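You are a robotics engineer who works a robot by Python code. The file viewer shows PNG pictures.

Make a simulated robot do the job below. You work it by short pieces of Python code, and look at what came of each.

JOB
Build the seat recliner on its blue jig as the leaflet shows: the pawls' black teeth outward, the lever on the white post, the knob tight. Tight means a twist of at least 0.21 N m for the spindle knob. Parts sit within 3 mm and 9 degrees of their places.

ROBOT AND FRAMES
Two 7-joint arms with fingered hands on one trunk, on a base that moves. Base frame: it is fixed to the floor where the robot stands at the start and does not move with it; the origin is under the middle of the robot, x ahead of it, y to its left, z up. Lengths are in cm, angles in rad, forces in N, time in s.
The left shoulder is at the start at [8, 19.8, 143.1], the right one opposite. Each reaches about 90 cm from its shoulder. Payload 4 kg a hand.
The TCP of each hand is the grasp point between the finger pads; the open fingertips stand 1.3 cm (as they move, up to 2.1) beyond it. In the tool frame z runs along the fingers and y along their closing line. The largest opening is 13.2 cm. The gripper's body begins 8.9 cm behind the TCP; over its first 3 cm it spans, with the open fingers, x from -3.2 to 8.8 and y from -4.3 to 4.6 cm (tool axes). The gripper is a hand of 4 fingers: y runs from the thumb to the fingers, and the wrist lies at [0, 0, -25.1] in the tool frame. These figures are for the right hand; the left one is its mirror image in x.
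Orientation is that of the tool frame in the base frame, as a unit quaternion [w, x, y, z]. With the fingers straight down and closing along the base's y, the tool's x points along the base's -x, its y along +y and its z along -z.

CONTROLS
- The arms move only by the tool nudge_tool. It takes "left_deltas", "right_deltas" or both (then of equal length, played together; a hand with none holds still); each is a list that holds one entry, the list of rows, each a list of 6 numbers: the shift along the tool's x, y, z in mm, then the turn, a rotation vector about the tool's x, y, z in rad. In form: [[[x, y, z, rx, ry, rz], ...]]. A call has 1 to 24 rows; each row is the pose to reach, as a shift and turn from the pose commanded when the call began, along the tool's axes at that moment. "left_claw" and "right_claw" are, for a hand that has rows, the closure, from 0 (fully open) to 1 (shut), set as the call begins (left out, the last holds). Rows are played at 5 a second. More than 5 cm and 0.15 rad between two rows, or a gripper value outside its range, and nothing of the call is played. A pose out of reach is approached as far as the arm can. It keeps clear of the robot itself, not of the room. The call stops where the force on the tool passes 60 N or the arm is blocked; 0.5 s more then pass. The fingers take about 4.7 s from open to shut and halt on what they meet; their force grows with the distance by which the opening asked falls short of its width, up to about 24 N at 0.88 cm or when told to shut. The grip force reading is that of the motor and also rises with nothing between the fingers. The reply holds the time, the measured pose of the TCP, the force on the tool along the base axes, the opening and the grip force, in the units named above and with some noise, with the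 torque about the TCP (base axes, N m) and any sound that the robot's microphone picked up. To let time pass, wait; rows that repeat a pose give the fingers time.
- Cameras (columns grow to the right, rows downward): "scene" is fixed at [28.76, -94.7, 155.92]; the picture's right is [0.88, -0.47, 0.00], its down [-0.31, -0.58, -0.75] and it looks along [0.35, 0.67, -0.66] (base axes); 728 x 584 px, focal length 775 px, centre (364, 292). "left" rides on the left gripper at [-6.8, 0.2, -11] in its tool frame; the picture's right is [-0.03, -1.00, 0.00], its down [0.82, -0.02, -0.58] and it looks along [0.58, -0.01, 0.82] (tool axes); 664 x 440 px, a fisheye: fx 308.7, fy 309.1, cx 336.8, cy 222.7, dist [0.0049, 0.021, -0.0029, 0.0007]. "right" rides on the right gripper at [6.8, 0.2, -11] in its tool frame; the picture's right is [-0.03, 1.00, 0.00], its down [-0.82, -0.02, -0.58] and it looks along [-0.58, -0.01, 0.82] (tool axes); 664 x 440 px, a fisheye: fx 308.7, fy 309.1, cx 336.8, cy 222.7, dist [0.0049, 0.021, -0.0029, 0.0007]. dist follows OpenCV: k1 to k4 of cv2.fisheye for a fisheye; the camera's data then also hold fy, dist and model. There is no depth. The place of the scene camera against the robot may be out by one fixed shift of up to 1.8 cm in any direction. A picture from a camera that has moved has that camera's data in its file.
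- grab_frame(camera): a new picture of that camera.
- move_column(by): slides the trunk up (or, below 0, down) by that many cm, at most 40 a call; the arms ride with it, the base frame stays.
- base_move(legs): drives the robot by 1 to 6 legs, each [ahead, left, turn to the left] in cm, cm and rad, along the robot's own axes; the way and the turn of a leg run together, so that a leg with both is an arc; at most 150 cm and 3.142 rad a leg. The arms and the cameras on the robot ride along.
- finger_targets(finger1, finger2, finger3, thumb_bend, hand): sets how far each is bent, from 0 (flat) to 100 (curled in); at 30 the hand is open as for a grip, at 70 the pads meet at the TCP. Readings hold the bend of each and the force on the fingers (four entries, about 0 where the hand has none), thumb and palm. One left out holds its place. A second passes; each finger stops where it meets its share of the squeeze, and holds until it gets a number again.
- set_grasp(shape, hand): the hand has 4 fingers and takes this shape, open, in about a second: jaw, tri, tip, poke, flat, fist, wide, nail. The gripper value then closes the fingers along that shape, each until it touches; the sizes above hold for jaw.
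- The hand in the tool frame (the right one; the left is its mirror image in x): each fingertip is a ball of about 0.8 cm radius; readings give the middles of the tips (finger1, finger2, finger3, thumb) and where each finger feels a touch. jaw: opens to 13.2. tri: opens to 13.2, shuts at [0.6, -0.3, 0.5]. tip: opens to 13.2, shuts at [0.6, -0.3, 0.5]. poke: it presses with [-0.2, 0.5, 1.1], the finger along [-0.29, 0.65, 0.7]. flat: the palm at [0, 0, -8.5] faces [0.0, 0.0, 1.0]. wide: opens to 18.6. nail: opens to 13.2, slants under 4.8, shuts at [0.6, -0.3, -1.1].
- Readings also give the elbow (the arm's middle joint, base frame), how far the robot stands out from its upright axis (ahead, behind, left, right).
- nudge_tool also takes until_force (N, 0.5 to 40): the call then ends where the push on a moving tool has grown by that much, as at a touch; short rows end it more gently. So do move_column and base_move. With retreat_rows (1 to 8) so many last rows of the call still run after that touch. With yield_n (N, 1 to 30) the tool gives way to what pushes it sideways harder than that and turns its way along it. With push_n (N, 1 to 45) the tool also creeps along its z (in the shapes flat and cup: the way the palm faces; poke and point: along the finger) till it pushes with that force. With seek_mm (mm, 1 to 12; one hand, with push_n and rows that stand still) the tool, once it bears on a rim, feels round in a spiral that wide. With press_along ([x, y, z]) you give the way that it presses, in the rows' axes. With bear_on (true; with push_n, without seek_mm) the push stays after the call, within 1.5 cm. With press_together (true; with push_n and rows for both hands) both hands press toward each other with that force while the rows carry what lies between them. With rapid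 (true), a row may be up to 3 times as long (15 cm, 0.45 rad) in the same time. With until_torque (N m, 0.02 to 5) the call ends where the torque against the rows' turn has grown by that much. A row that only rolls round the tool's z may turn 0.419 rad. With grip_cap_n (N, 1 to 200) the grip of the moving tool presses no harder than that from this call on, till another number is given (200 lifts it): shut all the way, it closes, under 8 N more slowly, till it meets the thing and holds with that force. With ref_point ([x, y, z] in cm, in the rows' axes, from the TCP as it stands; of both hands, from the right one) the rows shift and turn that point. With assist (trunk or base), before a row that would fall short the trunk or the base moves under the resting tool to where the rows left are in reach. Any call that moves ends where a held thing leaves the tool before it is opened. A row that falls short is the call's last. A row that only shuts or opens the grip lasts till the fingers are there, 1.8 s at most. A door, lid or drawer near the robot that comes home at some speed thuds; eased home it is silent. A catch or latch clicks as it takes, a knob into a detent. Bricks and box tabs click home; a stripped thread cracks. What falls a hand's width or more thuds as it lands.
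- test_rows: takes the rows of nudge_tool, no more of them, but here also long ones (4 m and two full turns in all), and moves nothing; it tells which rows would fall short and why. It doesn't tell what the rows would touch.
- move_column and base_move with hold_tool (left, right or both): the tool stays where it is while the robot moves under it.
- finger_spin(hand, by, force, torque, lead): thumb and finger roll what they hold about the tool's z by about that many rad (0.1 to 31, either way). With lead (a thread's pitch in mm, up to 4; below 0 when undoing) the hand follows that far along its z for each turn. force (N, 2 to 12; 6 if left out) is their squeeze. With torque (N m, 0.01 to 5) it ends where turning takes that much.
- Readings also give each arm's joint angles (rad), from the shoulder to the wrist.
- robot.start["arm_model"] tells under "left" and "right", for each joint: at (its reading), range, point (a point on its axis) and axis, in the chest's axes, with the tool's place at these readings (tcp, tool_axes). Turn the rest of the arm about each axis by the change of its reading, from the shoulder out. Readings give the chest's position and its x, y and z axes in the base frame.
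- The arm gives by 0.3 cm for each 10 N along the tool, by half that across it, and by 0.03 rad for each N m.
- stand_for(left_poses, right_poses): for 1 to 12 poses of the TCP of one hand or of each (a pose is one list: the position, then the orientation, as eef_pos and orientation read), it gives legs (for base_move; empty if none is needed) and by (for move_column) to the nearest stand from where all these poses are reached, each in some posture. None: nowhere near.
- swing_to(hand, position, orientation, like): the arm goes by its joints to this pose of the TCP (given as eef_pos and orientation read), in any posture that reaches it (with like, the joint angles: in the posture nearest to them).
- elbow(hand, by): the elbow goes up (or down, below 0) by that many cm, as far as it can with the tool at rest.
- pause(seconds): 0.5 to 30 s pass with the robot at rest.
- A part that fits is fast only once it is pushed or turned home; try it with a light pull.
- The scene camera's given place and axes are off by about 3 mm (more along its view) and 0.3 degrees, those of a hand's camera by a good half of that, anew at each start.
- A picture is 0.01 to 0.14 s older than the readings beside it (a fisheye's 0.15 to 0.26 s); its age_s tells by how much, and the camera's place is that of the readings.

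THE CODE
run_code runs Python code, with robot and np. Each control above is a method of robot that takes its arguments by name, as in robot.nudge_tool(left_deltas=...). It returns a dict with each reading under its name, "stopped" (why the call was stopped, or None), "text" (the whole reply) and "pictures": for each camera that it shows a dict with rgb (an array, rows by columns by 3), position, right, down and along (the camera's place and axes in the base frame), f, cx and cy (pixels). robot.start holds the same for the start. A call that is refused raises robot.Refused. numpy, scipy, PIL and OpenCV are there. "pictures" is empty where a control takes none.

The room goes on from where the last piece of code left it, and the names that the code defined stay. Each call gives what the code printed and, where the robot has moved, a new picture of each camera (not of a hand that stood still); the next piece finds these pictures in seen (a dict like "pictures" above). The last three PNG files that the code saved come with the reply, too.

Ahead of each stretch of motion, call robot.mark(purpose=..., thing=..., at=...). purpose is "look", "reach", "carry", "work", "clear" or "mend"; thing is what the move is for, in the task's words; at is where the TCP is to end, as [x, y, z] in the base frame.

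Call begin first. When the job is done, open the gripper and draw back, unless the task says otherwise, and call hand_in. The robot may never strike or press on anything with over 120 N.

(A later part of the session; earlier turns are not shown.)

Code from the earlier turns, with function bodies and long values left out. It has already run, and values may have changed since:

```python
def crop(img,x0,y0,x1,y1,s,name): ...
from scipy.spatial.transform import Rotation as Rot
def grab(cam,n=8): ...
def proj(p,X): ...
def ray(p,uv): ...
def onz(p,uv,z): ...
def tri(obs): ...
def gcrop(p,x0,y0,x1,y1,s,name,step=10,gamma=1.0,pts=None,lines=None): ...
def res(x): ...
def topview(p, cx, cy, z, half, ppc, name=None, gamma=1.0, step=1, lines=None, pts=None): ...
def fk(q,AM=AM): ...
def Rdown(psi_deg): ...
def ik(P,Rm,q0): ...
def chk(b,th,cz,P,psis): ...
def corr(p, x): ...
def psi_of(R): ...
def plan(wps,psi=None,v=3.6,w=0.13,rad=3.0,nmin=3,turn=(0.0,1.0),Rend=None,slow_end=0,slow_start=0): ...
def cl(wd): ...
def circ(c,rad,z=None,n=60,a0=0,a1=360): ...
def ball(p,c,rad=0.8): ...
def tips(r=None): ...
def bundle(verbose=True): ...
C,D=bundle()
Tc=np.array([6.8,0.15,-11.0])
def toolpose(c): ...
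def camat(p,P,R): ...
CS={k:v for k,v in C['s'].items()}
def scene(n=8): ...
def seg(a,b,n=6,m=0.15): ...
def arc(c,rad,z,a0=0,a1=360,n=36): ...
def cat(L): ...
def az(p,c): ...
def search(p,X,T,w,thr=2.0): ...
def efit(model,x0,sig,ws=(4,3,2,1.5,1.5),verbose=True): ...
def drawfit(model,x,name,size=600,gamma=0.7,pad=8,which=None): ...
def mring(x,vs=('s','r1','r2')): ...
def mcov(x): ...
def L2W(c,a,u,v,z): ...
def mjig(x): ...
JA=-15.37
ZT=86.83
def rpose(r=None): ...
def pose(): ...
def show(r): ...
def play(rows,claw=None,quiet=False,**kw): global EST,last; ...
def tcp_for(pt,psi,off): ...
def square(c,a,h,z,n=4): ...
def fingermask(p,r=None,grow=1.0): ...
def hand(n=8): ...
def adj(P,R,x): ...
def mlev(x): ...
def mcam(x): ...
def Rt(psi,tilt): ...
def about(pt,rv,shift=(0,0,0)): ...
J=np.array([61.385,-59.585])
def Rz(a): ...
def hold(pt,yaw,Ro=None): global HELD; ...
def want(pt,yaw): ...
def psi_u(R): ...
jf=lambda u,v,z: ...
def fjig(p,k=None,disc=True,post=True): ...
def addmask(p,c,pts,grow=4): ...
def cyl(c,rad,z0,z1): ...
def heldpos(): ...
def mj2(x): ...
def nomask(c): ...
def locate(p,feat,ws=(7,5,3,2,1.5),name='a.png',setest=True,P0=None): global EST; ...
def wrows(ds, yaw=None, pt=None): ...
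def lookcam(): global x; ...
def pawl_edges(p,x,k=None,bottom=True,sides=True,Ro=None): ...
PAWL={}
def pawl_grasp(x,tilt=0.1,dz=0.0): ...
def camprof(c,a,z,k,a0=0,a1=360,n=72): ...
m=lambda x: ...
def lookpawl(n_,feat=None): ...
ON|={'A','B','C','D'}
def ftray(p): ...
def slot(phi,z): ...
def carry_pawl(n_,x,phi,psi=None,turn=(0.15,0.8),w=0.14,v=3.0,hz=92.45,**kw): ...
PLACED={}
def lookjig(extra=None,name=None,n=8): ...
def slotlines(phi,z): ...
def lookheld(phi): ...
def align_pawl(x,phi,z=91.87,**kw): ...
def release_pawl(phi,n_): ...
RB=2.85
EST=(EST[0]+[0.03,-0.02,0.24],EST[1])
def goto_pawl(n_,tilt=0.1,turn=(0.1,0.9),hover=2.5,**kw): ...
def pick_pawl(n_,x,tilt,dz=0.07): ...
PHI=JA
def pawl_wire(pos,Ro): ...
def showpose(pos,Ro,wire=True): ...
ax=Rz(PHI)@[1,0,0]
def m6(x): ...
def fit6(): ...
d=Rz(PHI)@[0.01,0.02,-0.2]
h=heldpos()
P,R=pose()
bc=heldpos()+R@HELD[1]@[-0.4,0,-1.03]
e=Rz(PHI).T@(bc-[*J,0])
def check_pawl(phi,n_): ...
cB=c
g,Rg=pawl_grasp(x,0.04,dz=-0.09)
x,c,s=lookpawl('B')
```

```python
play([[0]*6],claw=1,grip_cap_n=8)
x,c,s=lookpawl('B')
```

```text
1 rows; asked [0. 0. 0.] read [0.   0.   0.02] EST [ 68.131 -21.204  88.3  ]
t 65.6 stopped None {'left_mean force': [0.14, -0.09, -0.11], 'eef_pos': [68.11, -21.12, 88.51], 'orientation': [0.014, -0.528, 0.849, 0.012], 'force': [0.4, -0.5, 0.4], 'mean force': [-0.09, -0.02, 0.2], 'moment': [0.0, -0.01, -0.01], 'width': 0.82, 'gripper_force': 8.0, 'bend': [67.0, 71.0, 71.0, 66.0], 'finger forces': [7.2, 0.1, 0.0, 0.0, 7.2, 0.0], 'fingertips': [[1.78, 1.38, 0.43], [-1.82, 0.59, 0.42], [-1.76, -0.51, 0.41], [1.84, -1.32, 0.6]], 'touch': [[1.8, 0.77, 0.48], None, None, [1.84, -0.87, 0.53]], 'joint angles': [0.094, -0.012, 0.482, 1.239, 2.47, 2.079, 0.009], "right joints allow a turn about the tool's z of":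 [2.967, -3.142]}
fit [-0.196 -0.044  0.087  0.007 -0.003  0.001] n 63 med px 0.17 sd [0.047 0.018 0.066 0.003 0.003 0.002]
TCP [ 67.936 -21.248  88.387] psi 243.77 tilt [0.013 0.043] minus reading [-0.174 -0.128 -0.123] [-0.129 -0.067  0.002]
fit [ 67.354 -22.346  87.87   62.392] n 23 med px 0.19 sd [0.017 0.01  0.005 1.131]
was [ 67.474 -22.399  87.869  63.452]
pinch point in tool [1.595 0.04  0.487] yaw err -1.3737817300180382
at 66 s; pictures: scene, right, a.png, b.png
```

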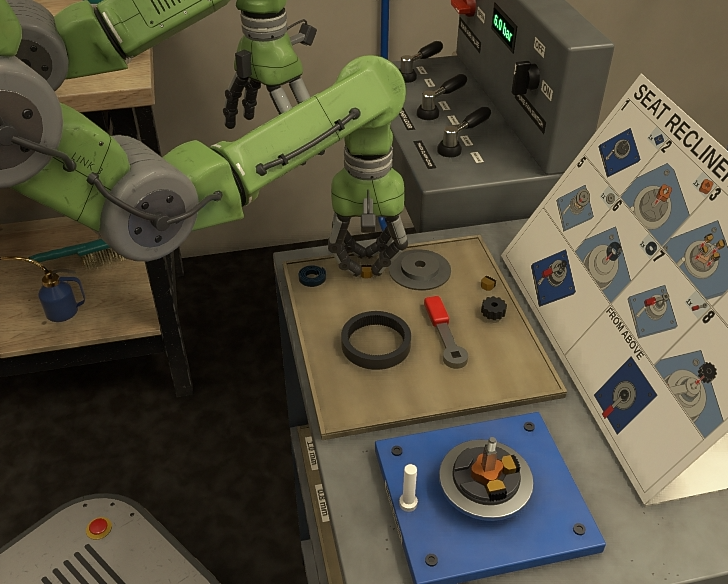

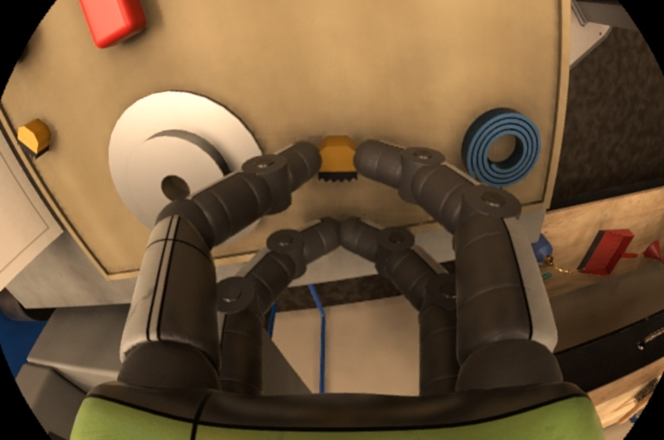

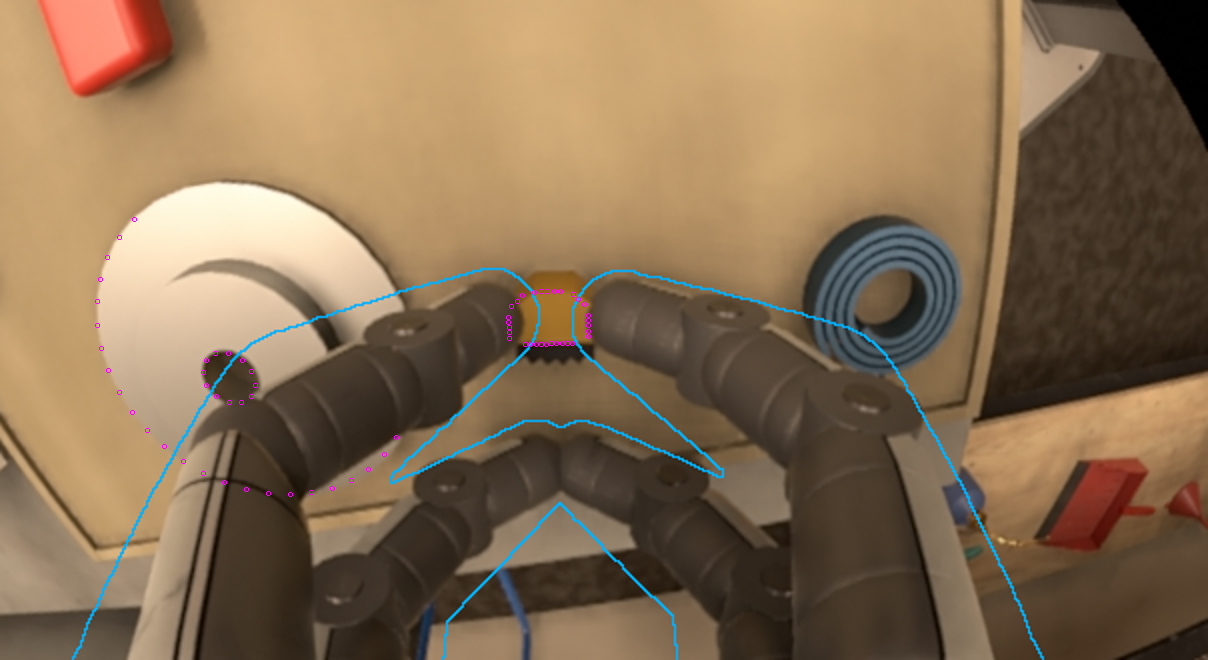

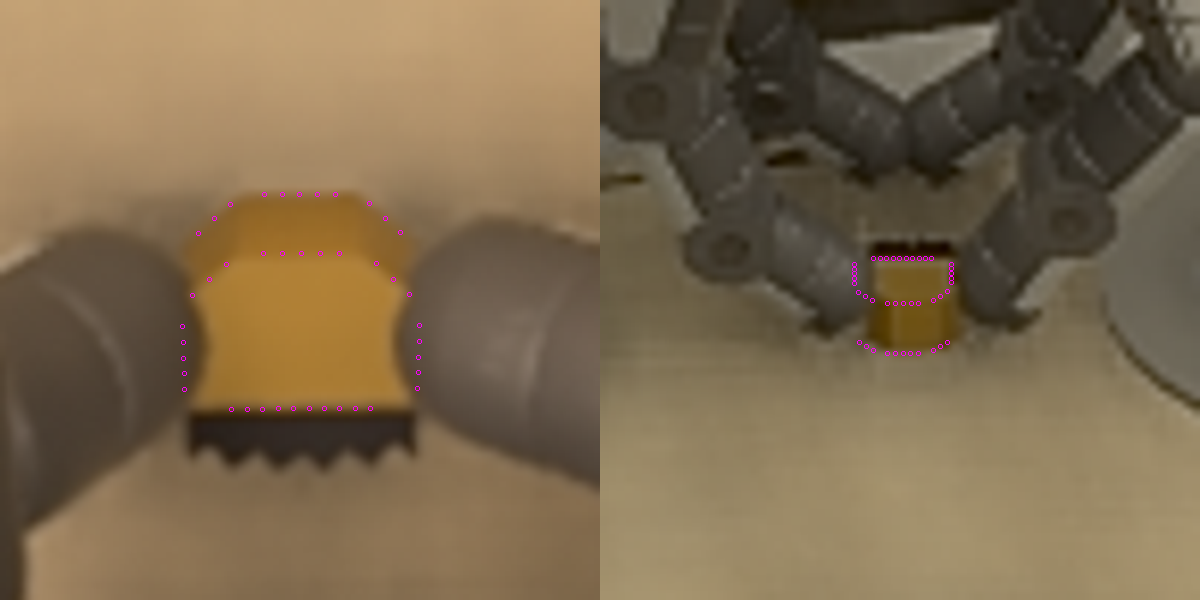

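```python
EST=(np.array([68.12,-21.22,88.32]),EST[1]);cc=nomask(camat(c,*EST))
x=efit(lambda x:[(cc,pawl_edges(cc,x,bottom=False,sides=False))],PAWL['B'],[.2,.2,.005,8],ws=(3,2,1.5))
PHI=JA+90
r=carry_pawl('B',x,PHI,v=3.2,hz=92.6)
x,c,s=lookheld(PHI)
```

```text
fit [ 67.535 -22.346  87.869  62.55 ] n 21 med px 0.16 sd [0.011 0.007 0.005 1.071]
22 every row is in reach
right fingertips at the last pose, as now bent (base frame): [[60.6, -56.8, 92.9], [62.2, -53.6, 93.1], [63.3, -53.8, 93.1], [63.2, -57.5, 92.9]]
22 rows; asked [ -5.644 -34.393   4.731] read [ -5.68 -34.45   5.01] EST [ 62.476 -55.613  93.051]
t 70.4 stopped None {'eef_pos': [62.43, -55.57, 93.52], 'orientation': [0.014, -0.613, 0.79, 0.013], 'force': [0.6, -0.7, 0.6], 'moment': [0.04, -0.02, 0.04], 'width': 0.76, 'gripper_force': 8.3, 'bend': [67.0, 71.0, 71.0, 66.0], 'finger forces': [7.4, 0.0, 0.0, 0.0, 7.4, 0.1], 'fingertips': [[1.78, 1.38, 0.43], [-1.82, 0.59, 0.42], [-1.76, -0.51, 0.41], [1.84, -1.32, 0.6]], 'touch': [[1.71, 0.82, 0.54], None, None, [1.84, -0.82, 0.52]], 'joint angles': [0.955, -0.12, 0.812, 1.087, 2.37, 2.248, -1.155], "right joints allow a turn about the tool's z of": [4.189, -1.92]}
fit [ 0.092 -0.248  0.107  0.006 -0.    -0.003] n 80 med px 0.21 sd [0.007 0.011 0.009 0.002 0.001 0.001]
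TCP [ 62.568 -55.862  93.159] psi 255.35 tilt [0.007 0.042] minus reading [ 0.138 -0.292 -0.361] [-0.013 -0.081 -0.207]
fit [ 62.183 -57.076  92.71   75.229] n 18 med px 0.14 sd [0.012 0.006 0.005 1.095]
radial err -0.220 lateral err -0.104 yaw err 0.60 top z 92.71 in tool [1.291 0.064 0.395] [1.288 0.024 0.394]
at 70 s; pictures: scene, right, a.png, b.png
```

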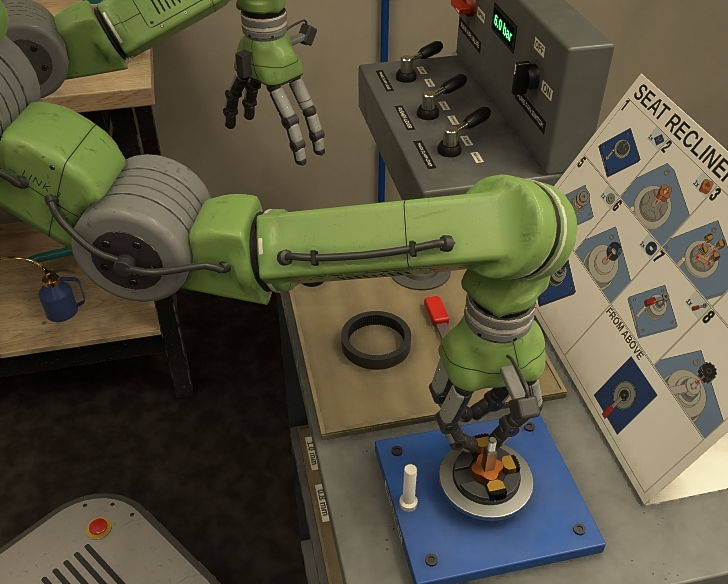

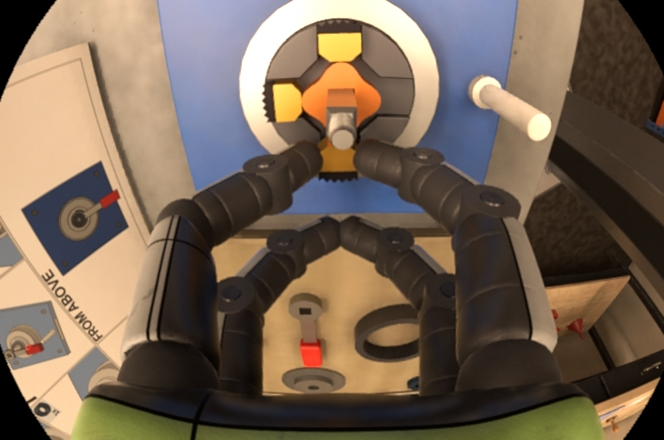

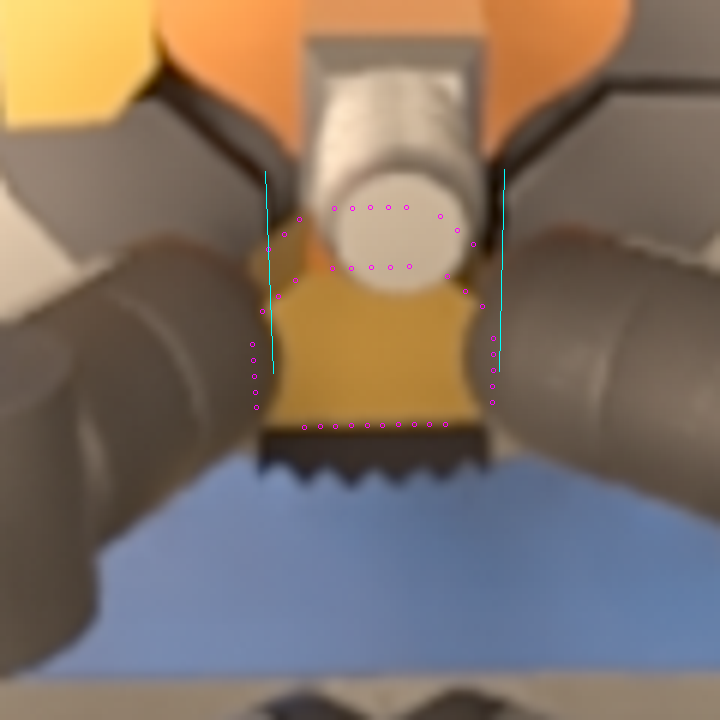

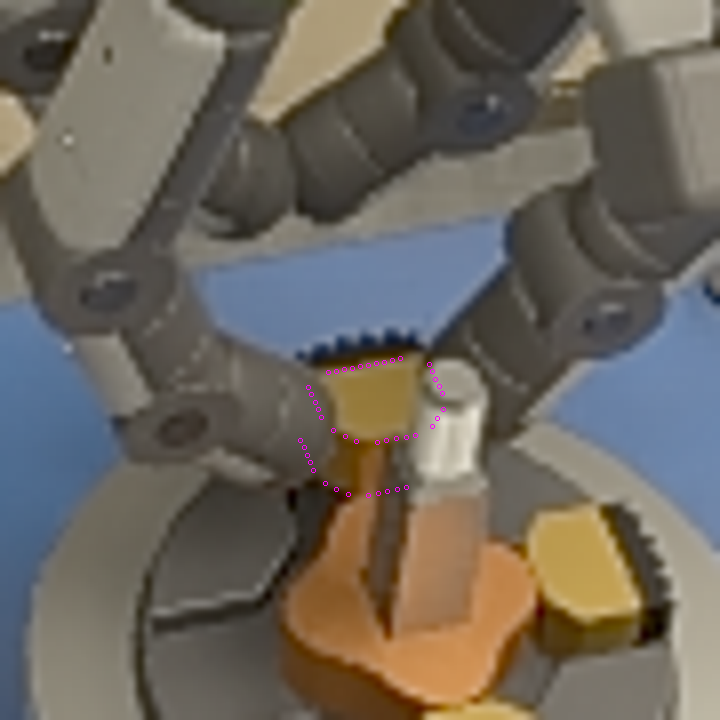

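```python
hold(x[:3],x[3]);d=L2W(J,PHI,RB+0.02,0.04,91.92)-x[:3];dd=d[:2]*0.85
r=play(wrows([[*dd*.6,0],[*dd,-0.1],[*dd,d[2]*.55],[*dd,d[2]*.9],[*dd,d[2]],[*dd,d[2]]],yaw=0.0),until_force=3)
x,c,s=lookheld(PHI)
```

```text
6 rows; asked [-0.064  0.229 -0.79 ] read [-0.2   0.24 -0.76] EST [ 62.504 -55.633  92.369]
t 71.8 stopped None {'eef_pos': [62.23, -55.33, 92.76], 'orientation': [0.013, -0.613, 0.79, 0.013], 'force': [-0.1, 0.0, -0.5], 'moment': [0.0, 0.0, 0.01], 'width': 0.7, 'gripper_force': 7.7, 'bend': [67.0, 71.0, 71.0, 67.0], 'finger forces': [7.5, 0.0, 0.0, 0.0, 7.6, 0.0], 'fingertips': [[1.78, 1.38, 0.43], [-1.82, 0.59, 0.42], [-1.76, -0.51, 0.41], [1.84, -1.32, 0.6]], 'touch': [[1.8, 0.85, 0.49], None, None, [1.77, -0.84, 0.44]], 'joint angles': [0.951, -0.126, 0.794, 1.094, 2.386, 2.224, -1.138], "right joints allow a turn about the tool's z of": [4.189, -1.92]}
fit [-0.136  0.053  0.04   0.003 -0.001 -0.003] n 78 med px 0.19 sd [0.007 0.01  0.009 0.002 0.001 0.001]
TCP [ 62.369 -55.58   92.409] psi 255.38 tilt [0.007 0.041] minus reading [ 0.139 -0.25  -0.351] [-0.019 -0.174 -0.255]
fit [ 62.048 -56.842  91.961  74.298] n 15 med px 0.19 sd [0.015 0.009 0.005 1.187]
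radial err -0.029 lateral err 0.088 yaw err -0.33 top z 91.96 in tool [ 1.32  -0.01   0.394] [1.291 0.064 0.395]
at 72 s; pictures: scene, right, a.png, b.png
```

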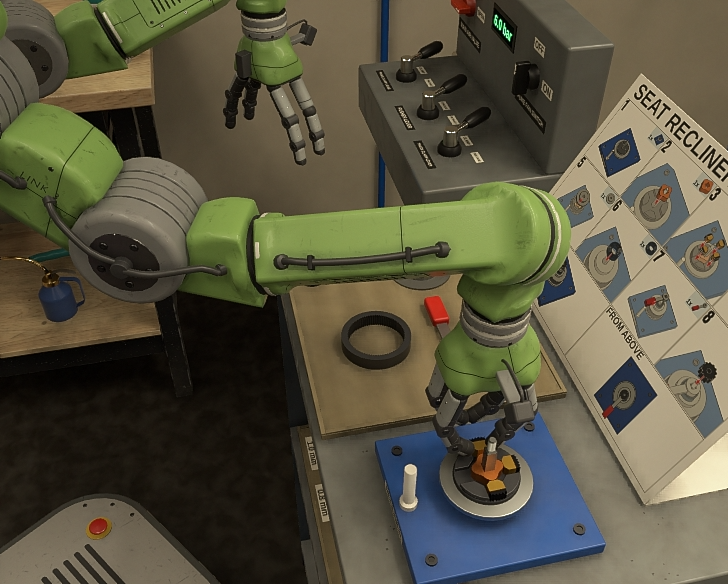

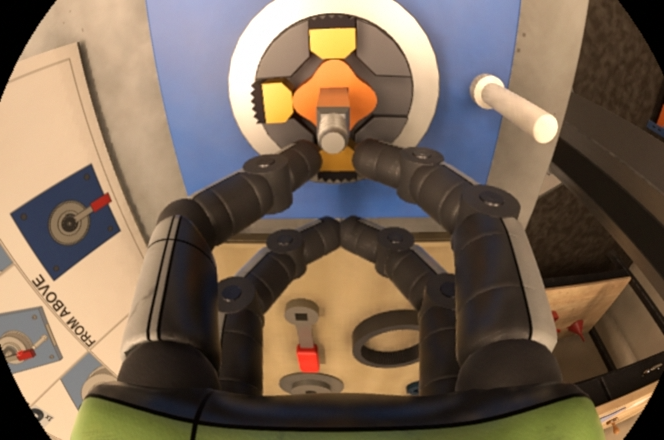

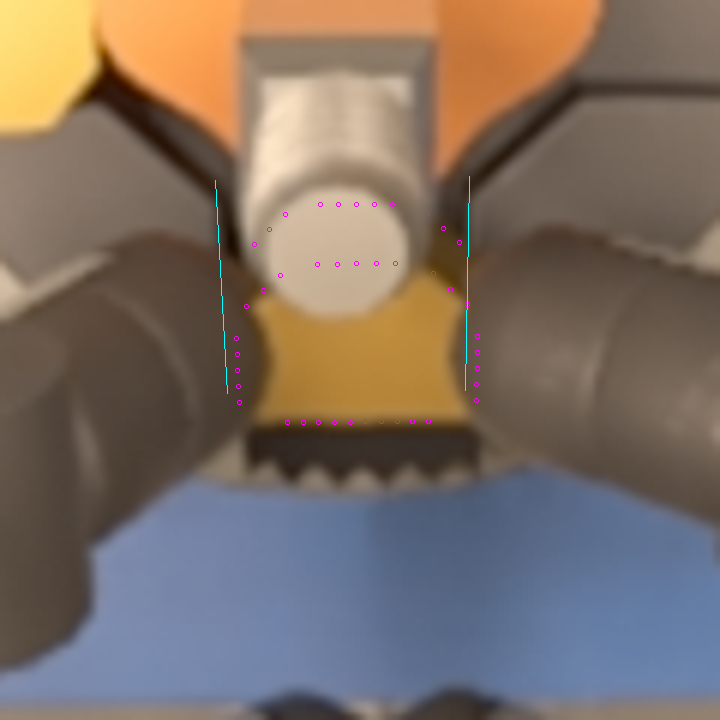

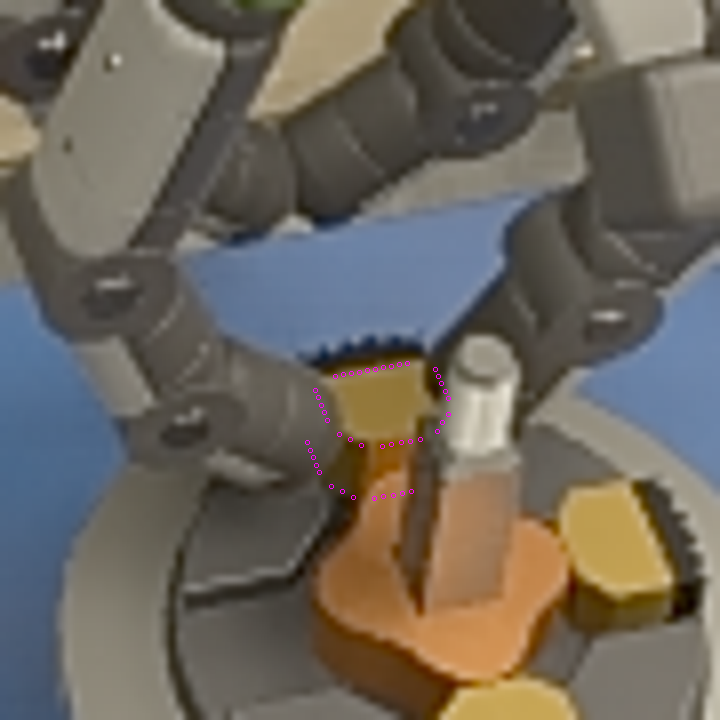

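```python
x[:3]+=Rz(PHI)@[0,0.017,0];hold(x[:3],x[3]);d=Rz(PHI)@[0.03,-0.075,-0.12]
r=play(wrows([[d[0],d[1],0],d,d]))
h=heldpos();c,s=lookjig(cyl(L2W(h,PHI,-.4,0,0),1.2,h[2]-1.1,h[2]));e=Rz(PHI).T@(heldpos()-slot(PHI,0));print(e)
def release_pawl(phi,n_,wd=2.7):
    P,R=pose();robot.mark(purpose='clear',thing='pawl',at=(P+[0,0,3]).tolist())
    r=play(wrows([[0,0,0],[0,0,0.4],[0,0,1.4],[0,0,2.5],[0,0,3.1],[0,0,3.2]]),claw=cl(wd))
    return check_pawl(phi,n_)
if abs(e[1])<0.045 and -0.07<e[0]<0.08: c,s=release_pawl(PHI,'B')
```

```text
3 rows; asked [ 0.08   0.009 -0.12 ] read [ 0.11  0.09 -0.15] EST [ 62.449 -55.571  92.289]
t 72.5 stopped None {'eef_pos': [62.34, -55.24, 92.61], 'orientation': [0.014, -0.613, 0.79, 0.013], 'force': [0.2, 0.4, 0.5], 'moment': [0.0, 0.0, -0.05], 'width': 0.7, 'gripper_force': 7.7, 'bend': [67.0, 71.0, 71.0, 67.0], 'finger forces': [7.5, 0.0, 0.0, 0.0, 7.5, 0.0], 'fingertips': [[1.78, 1.38, 0.43], [-1.82, 0.59, 0.42], [-1.76, -0.51, 0.41], [1.84, -1.32, 0.6]], 'touch': [[1.76, 0.81, 0.51], None, None, [1.8, -0.77, 0.51]], 'joint angles': [0.949, -0.122, 0.789, 1.093, 2.389, 2.218, -1.133], "right joints allow a turn about the tool's z of": [4.189, -1.92]}
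fit [ 0.019  0.076  0.016  0.003 -0.002 -0.003] n 75 med px 0.23 sd [0.007 0.011 0.009 0.002 0.001 0.001]
TCP [ 62.467 -55.495  92.305] psi 255.38 tilt [0.007 0.041] minus reading [ 0.127 -0.255 -0.305] [ 0.067 -0.143 -0.168]
[ 0.079  0.032 91.857]
6 rows; asked [0.  0.  3.2] read [0.09 0.14 3.09] EST [ 62.467 -55.495  95.505]
t 74.8 stopped None {'eef_pos': [62.43, -55.1, 95.7], 'orientation': [0.014, -0.613, 0.79, 0.013], 'force': [-0.2, 0.1, 0.2], 'moment': [0.01, 0.03, -0.03], 'width': 2.6, 'gripper_force': 0.1, 'bend': [62.0, 62.0, 62.0, 62.0], 'finger forces': [0.1, 0.0, 0.0, 0.1, 0.0, 0.0], 'fingertips': [[1.84, 2.12, 0.57], [-1.81, 2.12, 0.62], [-1.86, -2.03, 0.55], [1.81, -2.22, 0.54]], 'joint angles': [0.946, -0.152, 0.885, 1.098, 2.313, 2.337, -1.206], "right joints allow a turn about the tool's z of": [4.363, -1.92]}
fit [-0.039  0.066 -0.236  0.002 -0.002 -0.001] n 92 med px 0.19 sd [0.011 0.014 0.009 0.002 0.001 0.001]
TCP [ 62.428 -55.429  95.269] psi 255.47 tilt [0.008 0.039] minus reading [-0.002 -0.329 -0.431] [-0.101 -0.213 -0.309]
fit [ 62.107 -56.843  91.42   74.463] n 31 med px 0.2 sd [0.009 0.006 0.005 1.109]
placed: radial -0.014 lateral 0.031 yaw -0.17
at 75 s; pictures: scene, right, a.png
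```

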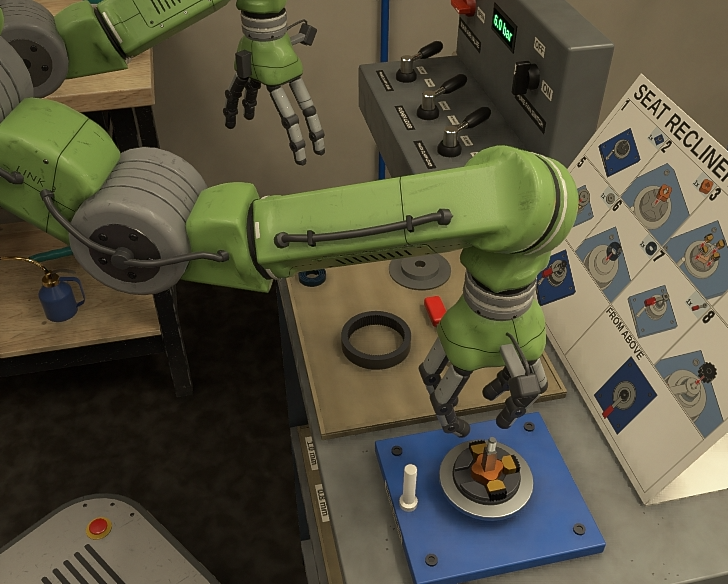

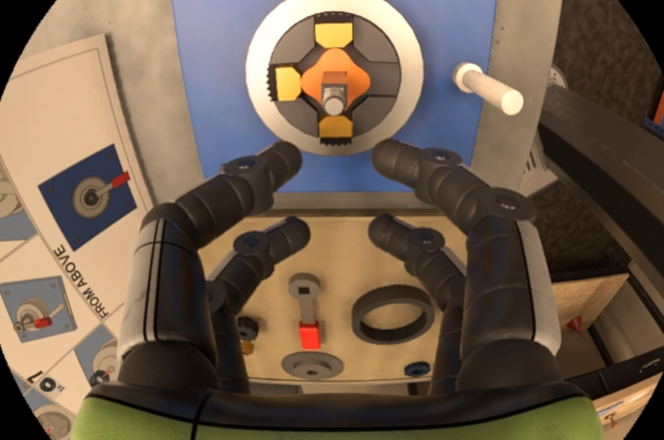

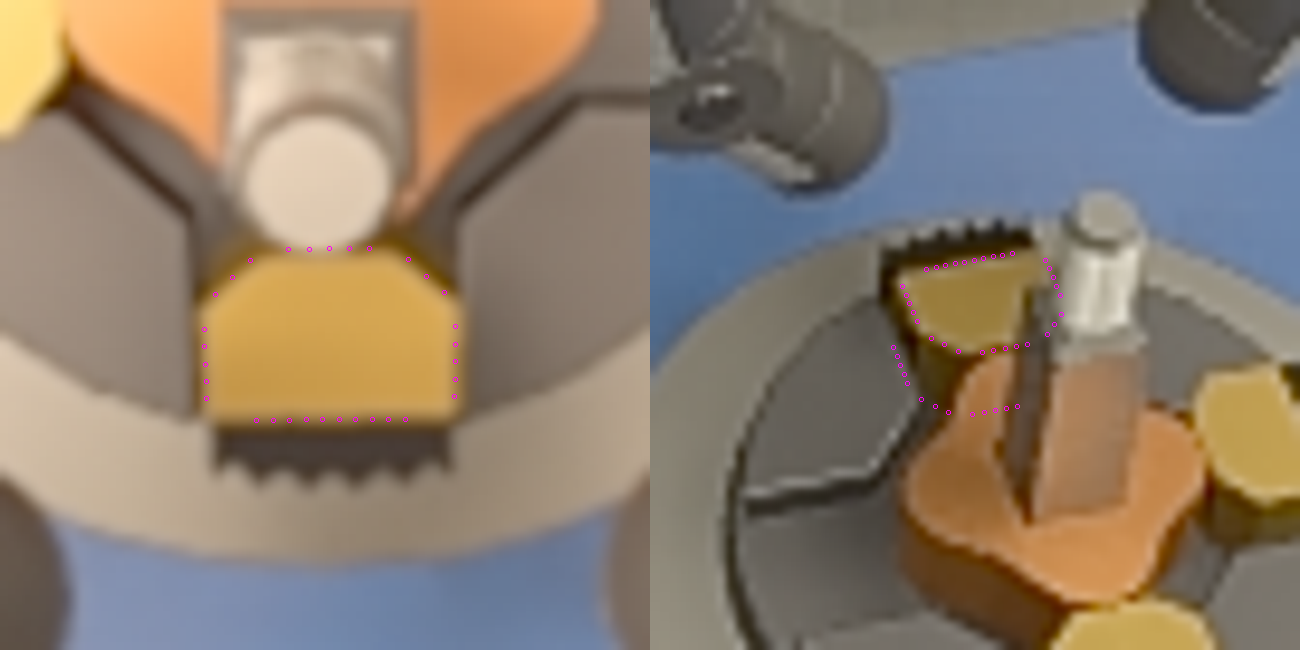

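```python
EST=(EST[0]+[0.02,-0.03,0.2],EST[1])
P2,R2=toolpose(C['r2'])
for nm,a,b in (('f1 DIP',(460,139),(476.5,326)),('th DIP',(225,166),(544.7,355.5)),('f1 PIP',(522,206),(473,302))):
    X,e=tri([(C['r2'],a),(CS,b)]);d=R2.T@ray(C['r2'],a);print(nm,R2.T@(X-P2),e,'on x=2.75:',Tc+d*(2.75-Tc[0])/d[0])
A,e=tri([(CS,(500.6,255)),(C['r1'],(358.2,372.3)),(cB,(84,208))]);print(A,e)
B,e=tri([(CS,(644.5,504.5)),(C['r2'],(74,78))]);print(B,e)
u=(B-A)/np.linalg.norm(B-A);d=ray(CS,(641,73));Ct=CS['position']+d*((A-CS['position'])@u)/(d@u);LN=np.cross(u,Ct-A);LN/=np.linalg.norm(LN);LN*=np.sign(LN[2]);LA=A;print(Ct,LN)
for tilt in (0.1,0.15):
  for yt in (2.15,1.8):
    g,Rg=pawl_grasp(PAWL['C'],tilt,dz=-0.05);nt=Rg.T@LN
    out=[]
    for cpt,hx,rr in (([-1.8,-yt,0.5],0.2,0.8),([-1.8,-yt-0.1,1.4],0.55,0.05),([-1.8,-yt-1.4,-0.8],1.0,0.8),([-1.8,-3.3-.53*yt,-3.3],1.15,1.05),([0,-3,-9.5],3.3,1.6)):
        out.append((g+Rg@cpt-LA)@LN-abs(nt[0])*hx-np.hypot(nt[1],nt[2])*rr)
    print(tilt,yt,np.array(out))
```

```text
f1 DIP [ 3.71   3.922 -2.299] [array([0.9, 0.1]), array([0.2, 0.2])] on x=2.75: [2.75  5.061 0.417]
th DIP [ 2.591 -3.882 -1.501] [array([-0.2,  0.4]), array([-0.1,  0.1])] on x=2.75: [ 2.75  -3.732 -1.831]
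f1 PIP [ 2.632  5.258 -4.436] [array([-0.8, -1. ]), array([-0.1, -0.3])] on x=2.75: [ 2.75   5.114 -4.673]
[ 86.554 -27.517  86.358] [array([0., 0.]), array([-0.2,  0.5]), array([ 0.9, -0.5])]
[ 75.691 -68.162  86.092] [array([ 0.1, -0.1]), array([ 0.1, -0.1])]
[101.109 -31.578 112.501] [-0.837  0.22   0.5  ]
0.1 2.15 [ 0.368  0.147 -0.117  0.57   4.171]
0.1 1.8 [0.544 0.323 0.058 0.663 4.171]
0.15 2.15 [0.461 0.24  0.041 0.806 4.601]
0.15 1.8 [0.637 0.415 0.216 0.899 4.601]
at 75 s; pictures: none, as the robot has not moved
```

```python
def pawl_grasp(x,tilt=0.1,dz=0.0,back=0.42):
    psi=(x[3]+180)%360;Rg=Rt(psi,tilt);pt=L2W(x,x[3],-back,0,ZT+1.0+dz);return pt-Rg@[1.85,0,0.5],Rg
r=goto_pawl('C',tilt=0.1,claw=cl(2.1))
x,c,s=lookpawl('C')
```

```text
15 every row is in reach
right fingertips at the last pose, as now bent (base frame): [[79.6, -30.3, 90.5], [83.0, -29.0, 90.8], [84.5, -33.0, 90.9], [81.2, -34.3, 90.5]]
15 rows; asked [19.759 23.465 -4.457] read [19.61 23.4  -4.36] EST [ 82.206 -31.994  91.012]
t 78.1 stopped None {'eef_pos': [82.04, -31.7, 91.34], 'orientation': [0.048, -0.182, 0.982, 0.009], 'force': [0.5, 0.6, 0.0], 'moment': [-0.03, -0.01, -0.03], 'width': 2.2, 'gripper_force': 0.1, 'bend': [64.0, 64.0, 64.0, 63.0], 'finger forces': [0.1, 0.0, 0.1, 0.0, 0.0, 0.0], 'fingertips': [[1.79, 1.85, 0.51], [-1.81, 1.79, 0.47], [-1.86, -1.8, 0.49], [1.8, -1.89, 0.44]], 'joint angles': [0.349, 0.463, 0.243, 0.939, 2.574, 1.883, 0.6], "right joints allow a turn about the tool's z of": [2.269, -3.665]}
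fit [-0.172  0.102  0.09   0.004 -0.001  0.   ] n 62 med px 0.22 sd [0.028 0.012 0.044 0.004 0.004 0.002]
TCP [ 82.035 -31.892  91.102] psi 200.96 tilt [0.094 0.037] minus reading [-0.005 -0.192 -0.238] [-0.025 -0.133  0.019]
fit [ 80.932 -32.475  87.87   20.449] n 40 med px 0.25 sd [0.006 0.009 0.005 1.123]
was [ 80.924 -32.478  87.87   20.677]
pinch point in tool [ 1.891 -0.151  3.096] yaw err -0.5065752204126568
at 78 s; pictures: scene, right, a.png, b.png
```

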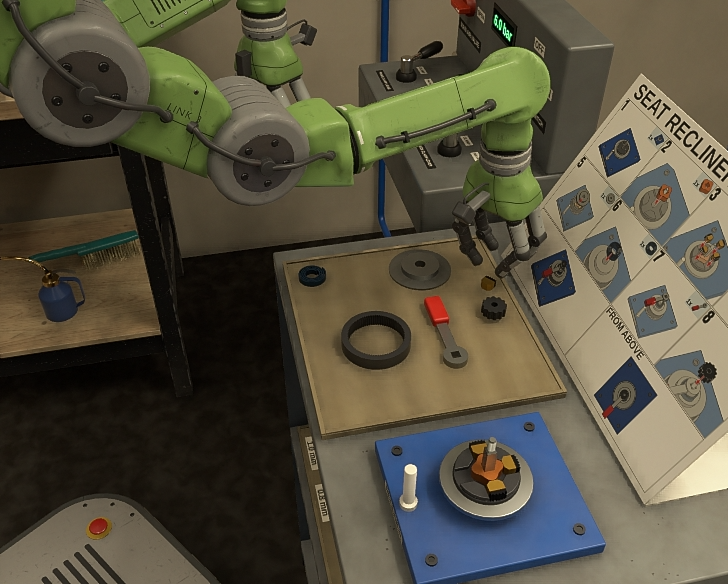

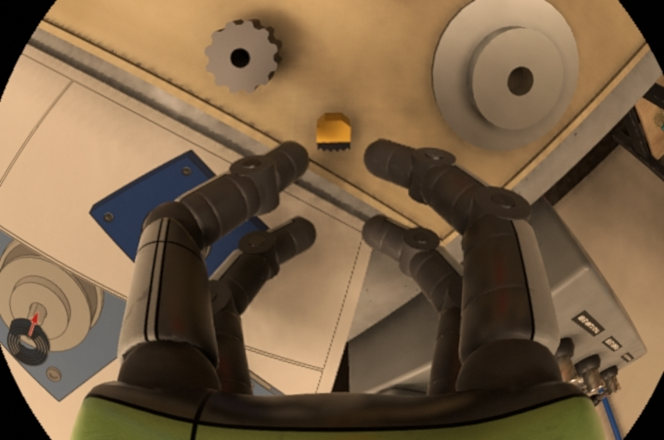

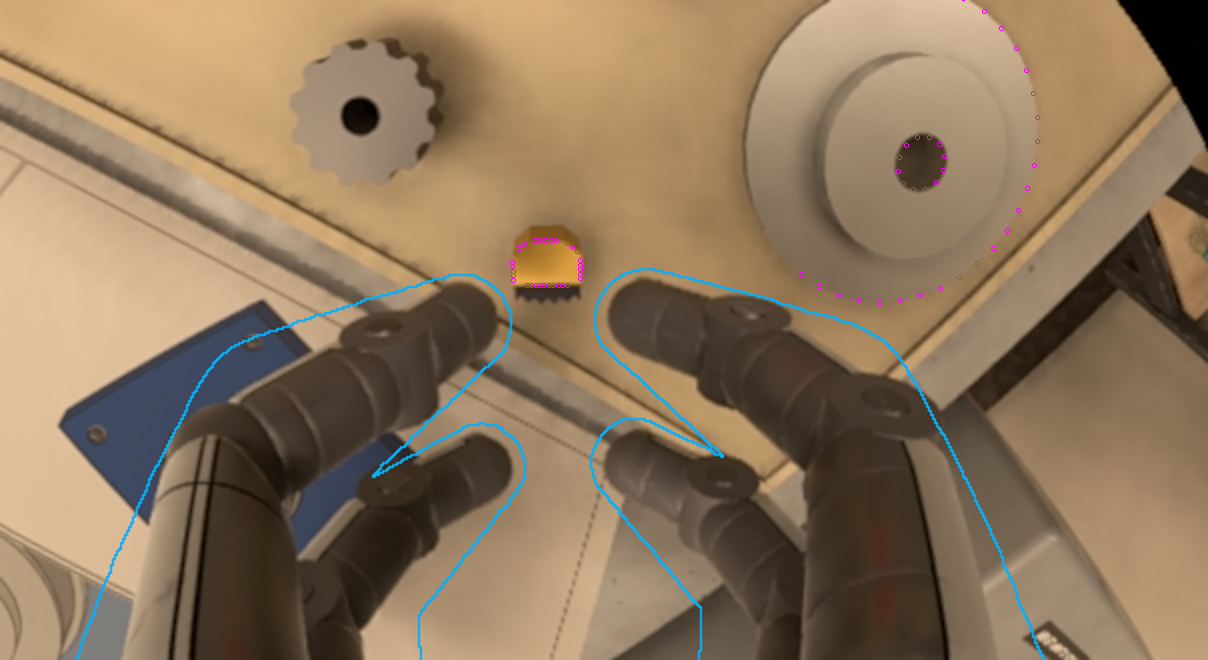

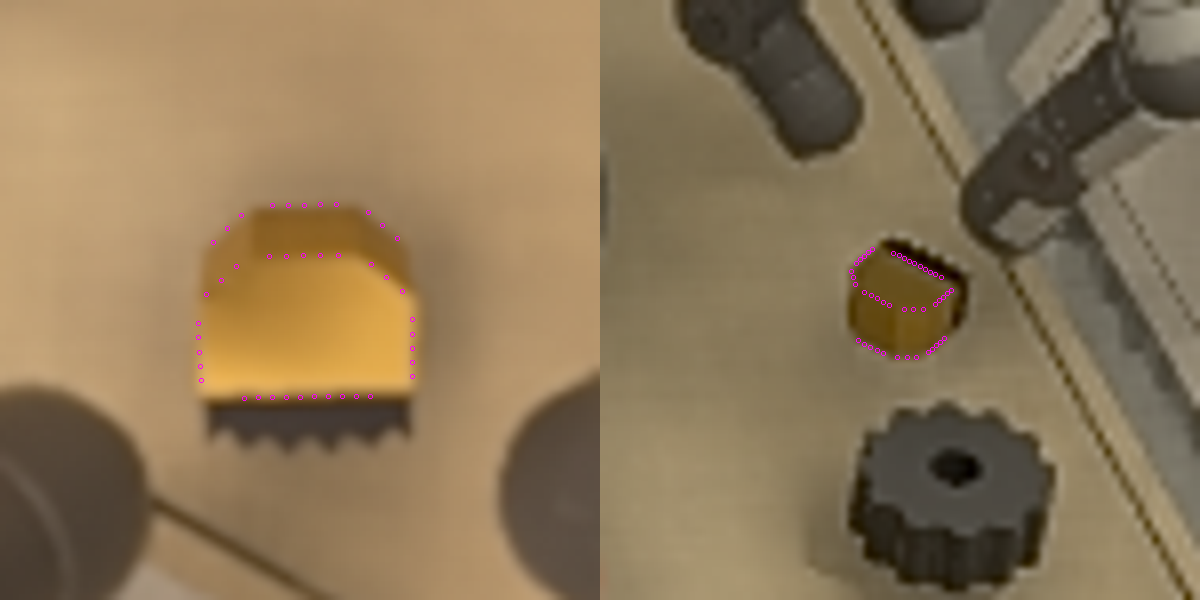

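```python
m=lambda k:[(nomask(v),arc(k,k[3],k[2],n=16)) for v in (c,CS,C['r1'])]
xk=efit(m,[*D['knob'],0.4],[.03,.03,.03,.1],ws=(3,2,1.5))
ON.add('knob');_ft2=ftray
def ftray(p): return cat([_ft2(p)]+([arc(xk,xk[3],xk[2],n=20)] if 'knob' in ON else []))
x,c,s=lookpawl('C');cC=c
PAWL['C']=x.copy();g,Rg=pawl_grasp(x,0.09,dz=-0.08)
play(plan([g+[0,0,1],g],psi=psi_u(Rg),Rend=Rg,v=0.6),until_force=3)
x,c,s=lookpawl('C');print(pawl_grasp(x,0.09,dz=-0.08)[0]-pose()[0])
```

```text
fit [ 78.003 -37.554  88.58    0.412] n 48 med px 0.14 sd [0.007 0.006 0.015 0.004]
fit [ 0.004 -0.002 -0.008  0.005 -0.002  0.001] n 82 med px 0.13 sd [0.013 0.011 0.019 0.003 0.003 0.002]
TCP [ 82.039 -31.894  91.093] psi 201.01 tilt [0.094 0.039] minus reading [-0.001 -0.194 -0.247] [-0.021 -0.135  0.011]
fit [ 80.933 -32.474  87.87   20.421] n 40 med px 0.26 sd [0.006 0.009 0.005 1.128]
was [ 80.924 -32.478  87.87   20.677]
pinch point in tool [ 1.894 -0.15   3.087] yaw err -0.5844057852276023
7 rows; asked [ 0.185 -0.1   -2.679] read [ 0.29  0.01 -2.84] EST [ 82.224 -31.994  88.414]
t 80.0 stopped None {'eef_pos': [82.33, -31.69, 88.5], 'orientation': [0.042, -0.178, 0.983, 0.008], 'force': [1.0, -0.4, 1.3], 'moment': [0.01, 0.02, -0.02], 'width': 2.2, 'gripper_force': 0.0, 'bend': [64.0, 64.0, 64.0, 63.0], 'finger forces': [0.6, 0.1, 0.1, 0.1, 0.0, 0.0], 'fingertips': [[1.79, 1.85, 0.51], [-1.81, 1.79, 0.47], [-1.86, -1.8, 0.49], [1.8, -1.89, 0.44]], 'touch': [[2.29, 1.67, 1.39], None, None, None], 'joint angles': [0.347, 0.527, 0.164, 0.855, 2.627, 1.759, 0.665], "right joints allow a turn about the tool's z of": [2.269, -3.665]}
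fit [ 0.027  0.039 -0.122  0.009 -0.011  0.004] n 80 med px 0.2 sd [0.006 0.005 0.014 0.003 0.003 0.001]
TCP [ 82.25  -31.955  88.292] psi 200.76 tilt [0.091 0.038] minus reading [-0.08  -0.265 -0.208] [-0.009 -0.16  -0.135]
fit [ 80.938 -32.471  87.87   20.344] n 42 med px 0.31 sd [0.005 0.008 0.005 0.98 ]
was [ 80.933 -32.474  87.87   20.421]
pinch point in tool [ 1.777 -0.016  0.289] yaw err -0.4167123898008924
[-0.021 -0.037  0.122]
at 80 s; pictures: scene, right, a.png, b.png
```

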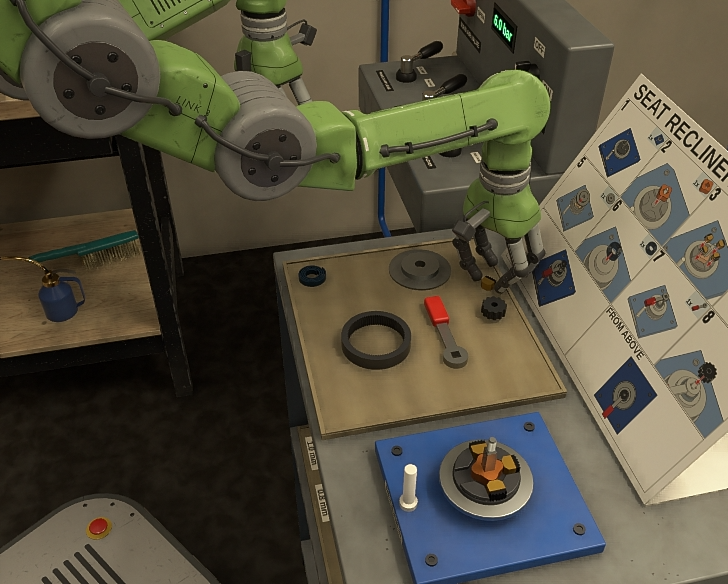

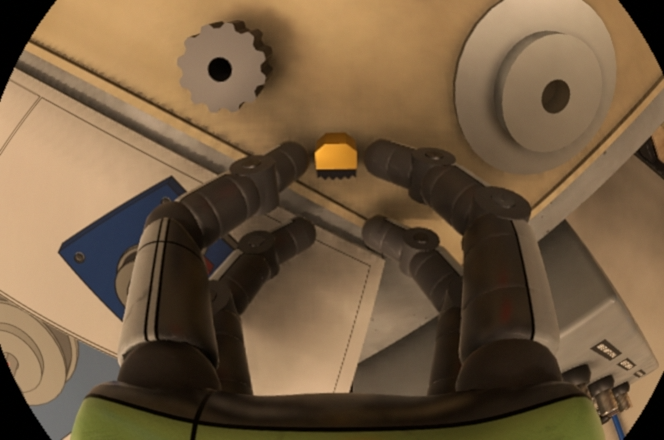

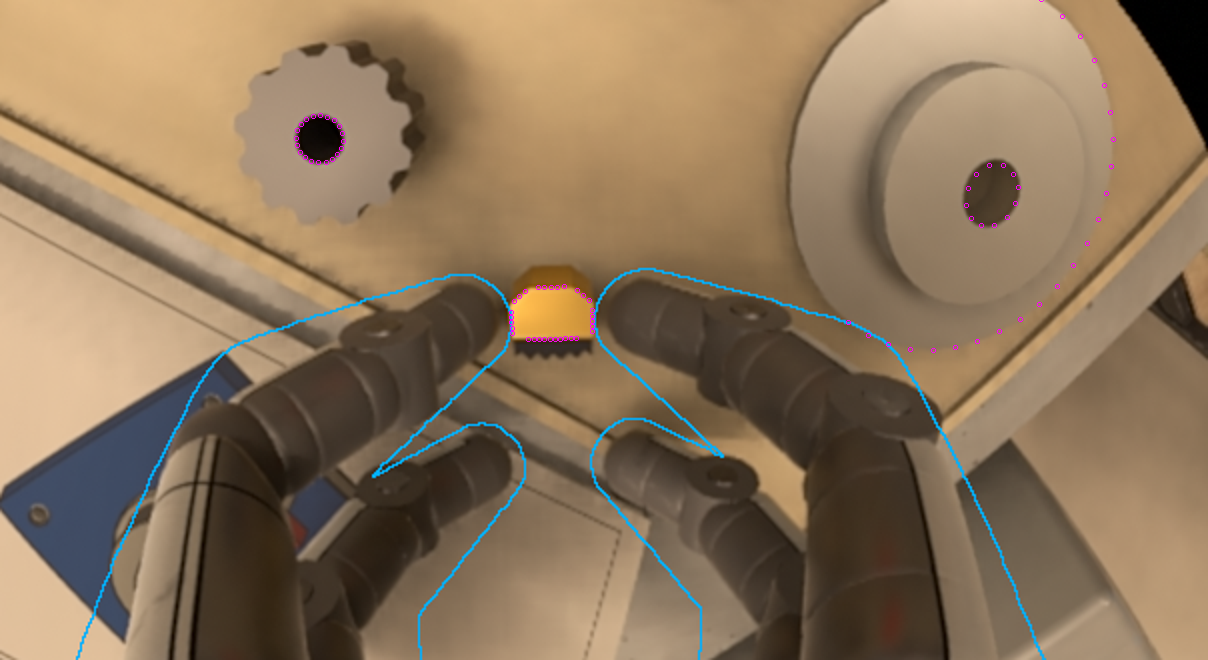

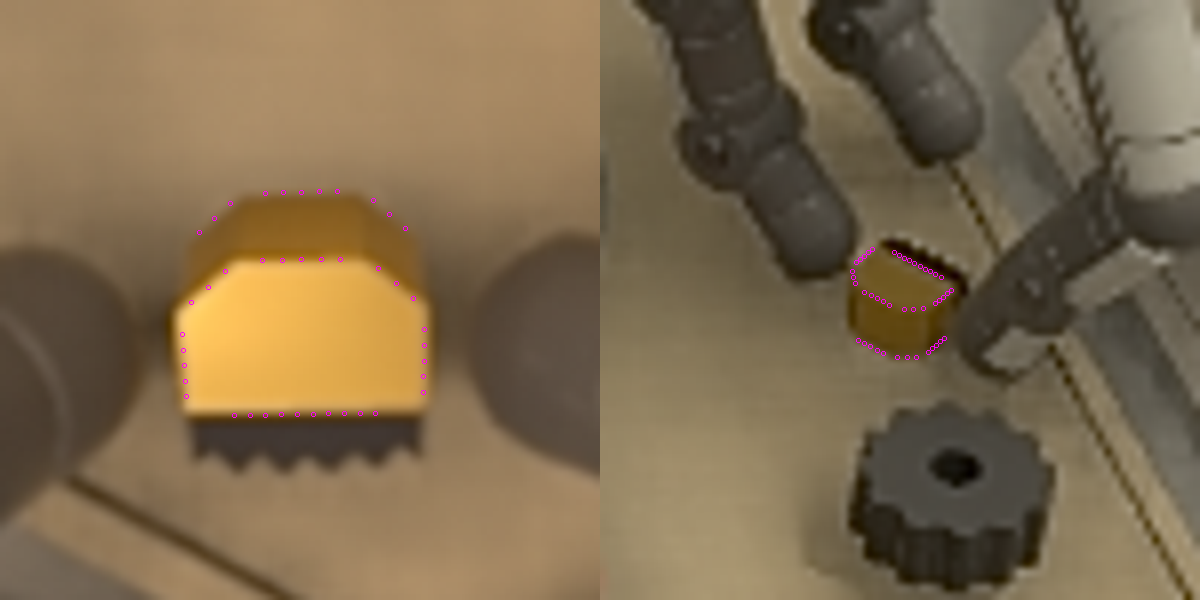

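```python
E0=pose()
play([[0]*6],claw=1,grip_cap_n=8)
ON.discard('C');p=hand();c=locate(p,ftray,name=None);EST=(0.5*(EST[0]+E0[0]),E0[1]);cc=nomask(camat(c,*EST))
_pe=pawl_edges
def held_edges(p,x):
    f=lambda u,v:L2W(x,x[3],u,v,x[2]);return cat([_pe(p,x,bottom=False,sides=False),seg(f(.12,.79),f(.33,.79),3,.1),seg(f(.12,-.79),f(.33,-.79),3,.1)])
m=lambda x:[(cc,held_edges(cc,x))]
x=efit(m,PAWL['C'],[.2,.2,.005,8],ws=(3,2,1.5));drawfit(m,x,'a.png',600,pad=25)
PHI=JA+180;hold(x[:3],x[3]);print(HELD[0]);P,R=pose();g,Rg=want(slot(PHI,92.6),PHI)
rows=plan([[P[0]-1,P[1],98.6],[g[0],g[1],98.8],g],psi=psi_u(Rg),Rend=Rg,v=3.0,w=0.2,rad=3,slow_start=1.0,slow_end=0.5,turn=(0.12,0.9))
print(len(rows),robot.test_rows(right_deltas=[rows])['text'])
for e in rows:
    Rr=R@Rot.from_rotvec(e[3:]).as_matrix();Pp=P+R@np.array(e[:3])/10;print(Pp+Rr@HELD[0],round(psi_of(Rr)))
```

```text
1 rows; asked [0. 0. 0.] read [ 0.   -0.01  0.  ] EST [ 82.25  -31.955  88.292]
t 81.8 stopped None {'left_mean force': [0.12, -0.13, 0.3], 'eef_pos': [82.33, -31.7, 88.5], 'orientation': [0.042, -0.178, 0.983, 0.008], 'force': [-1.1, 0.2, 1.0], 'mean force': [-0.06, 0.22, 1.28], 'moment': [0.01, 0.01, -0.04], 'width': 0.67, 'gripper_force': 8.1, 'bend': [67.0, 71.0, 71.0, 67.0], 'finger forces': [7.5, 0.0, 0.1, 0.0, 7.2, 0.1], 'fingertips': [[1.74, 1.42, 0.54], [-1.81, 0.39, 0.53], [-1.81, -0.73, 0.49], [1.76, -1.26, 0.51]], 'touch': [[1.94, 0.94, 0.62], None, None, [1.94, -0.85, 0.56]], 'joint angles': [0.347, 0.525, 0.166, 0.855, 2.625, 1.761, 0.663], "right joints allow a turn about the tool's z of": [2.269, -3.665]}
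fit [ 0.088 -0.055 -0.149  0.011  0.002  0.001] n 48 med px 0.1 sd [0.009 0.01  0.033 0.003 0.004 0.001]
TCP [ 82.338 -32.01   88.143] psi 200.56 tilt [0.077 0.039] minus reading [ 0.008 -0.31  -0.357] [ 0.083 -0.204 -0.281]
fit [ 80.857 -32.458  87.868  20.15 ] n 26 med px 0.33 sd [0.006 0.007 0.005 0.913]
[1.54  0.064 0.198]
24 every row is in reach
right fingertips at the last pose, as now bent (base frame): [[58.3, -59.8, 93.1], [55.1, -57.9, 93.5], [55.4, -56.8, 93.5], [59.0, -57.2, 93.1]]
[ 80.84  -32.458  88.043] 201
[ 80.789 -32.458  88.565] 201
[ 80.705 -32.458  89.441] 201
[ 80.557 -32.458  90.976] 201
[ 80.307 -32.458  93.574] 201
[ 79.988 -32.713  96.424] 207
[ 78.59  -34.368  98.183] 215
[ 76.806 -36.703  98.279] 225
[ 75.145 -38.953  98.295] 236
[ 73.659 -41.003  98.309] 247
[ 72.278 -42.913  98.323] 258
[ 70.953 -44.724  98.336] 269
[ 69.642 -46.468  98.349] 280
[ 68.304 -48.177  98.363] 291
[ 66.896 -49.89   98.377] 302
[ 65.363 -51.661  98.391] 313
[ 63.646 -53.552  98.407] 324
[ 61.84  -55.472  98.423] 334
[ 59.983 -57.413  98.348] 341
[ 58.704 -58.756  96.483] 345
[ 58.637 -58.83   94.446] 345
[ 58.637 -58.83   93.307] 345
[ 58.637 -58.83   92.775] 345
[ 58.637 -58.83   92.6  ] 345
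at 82 s; pictures: scene, right, a.png
```

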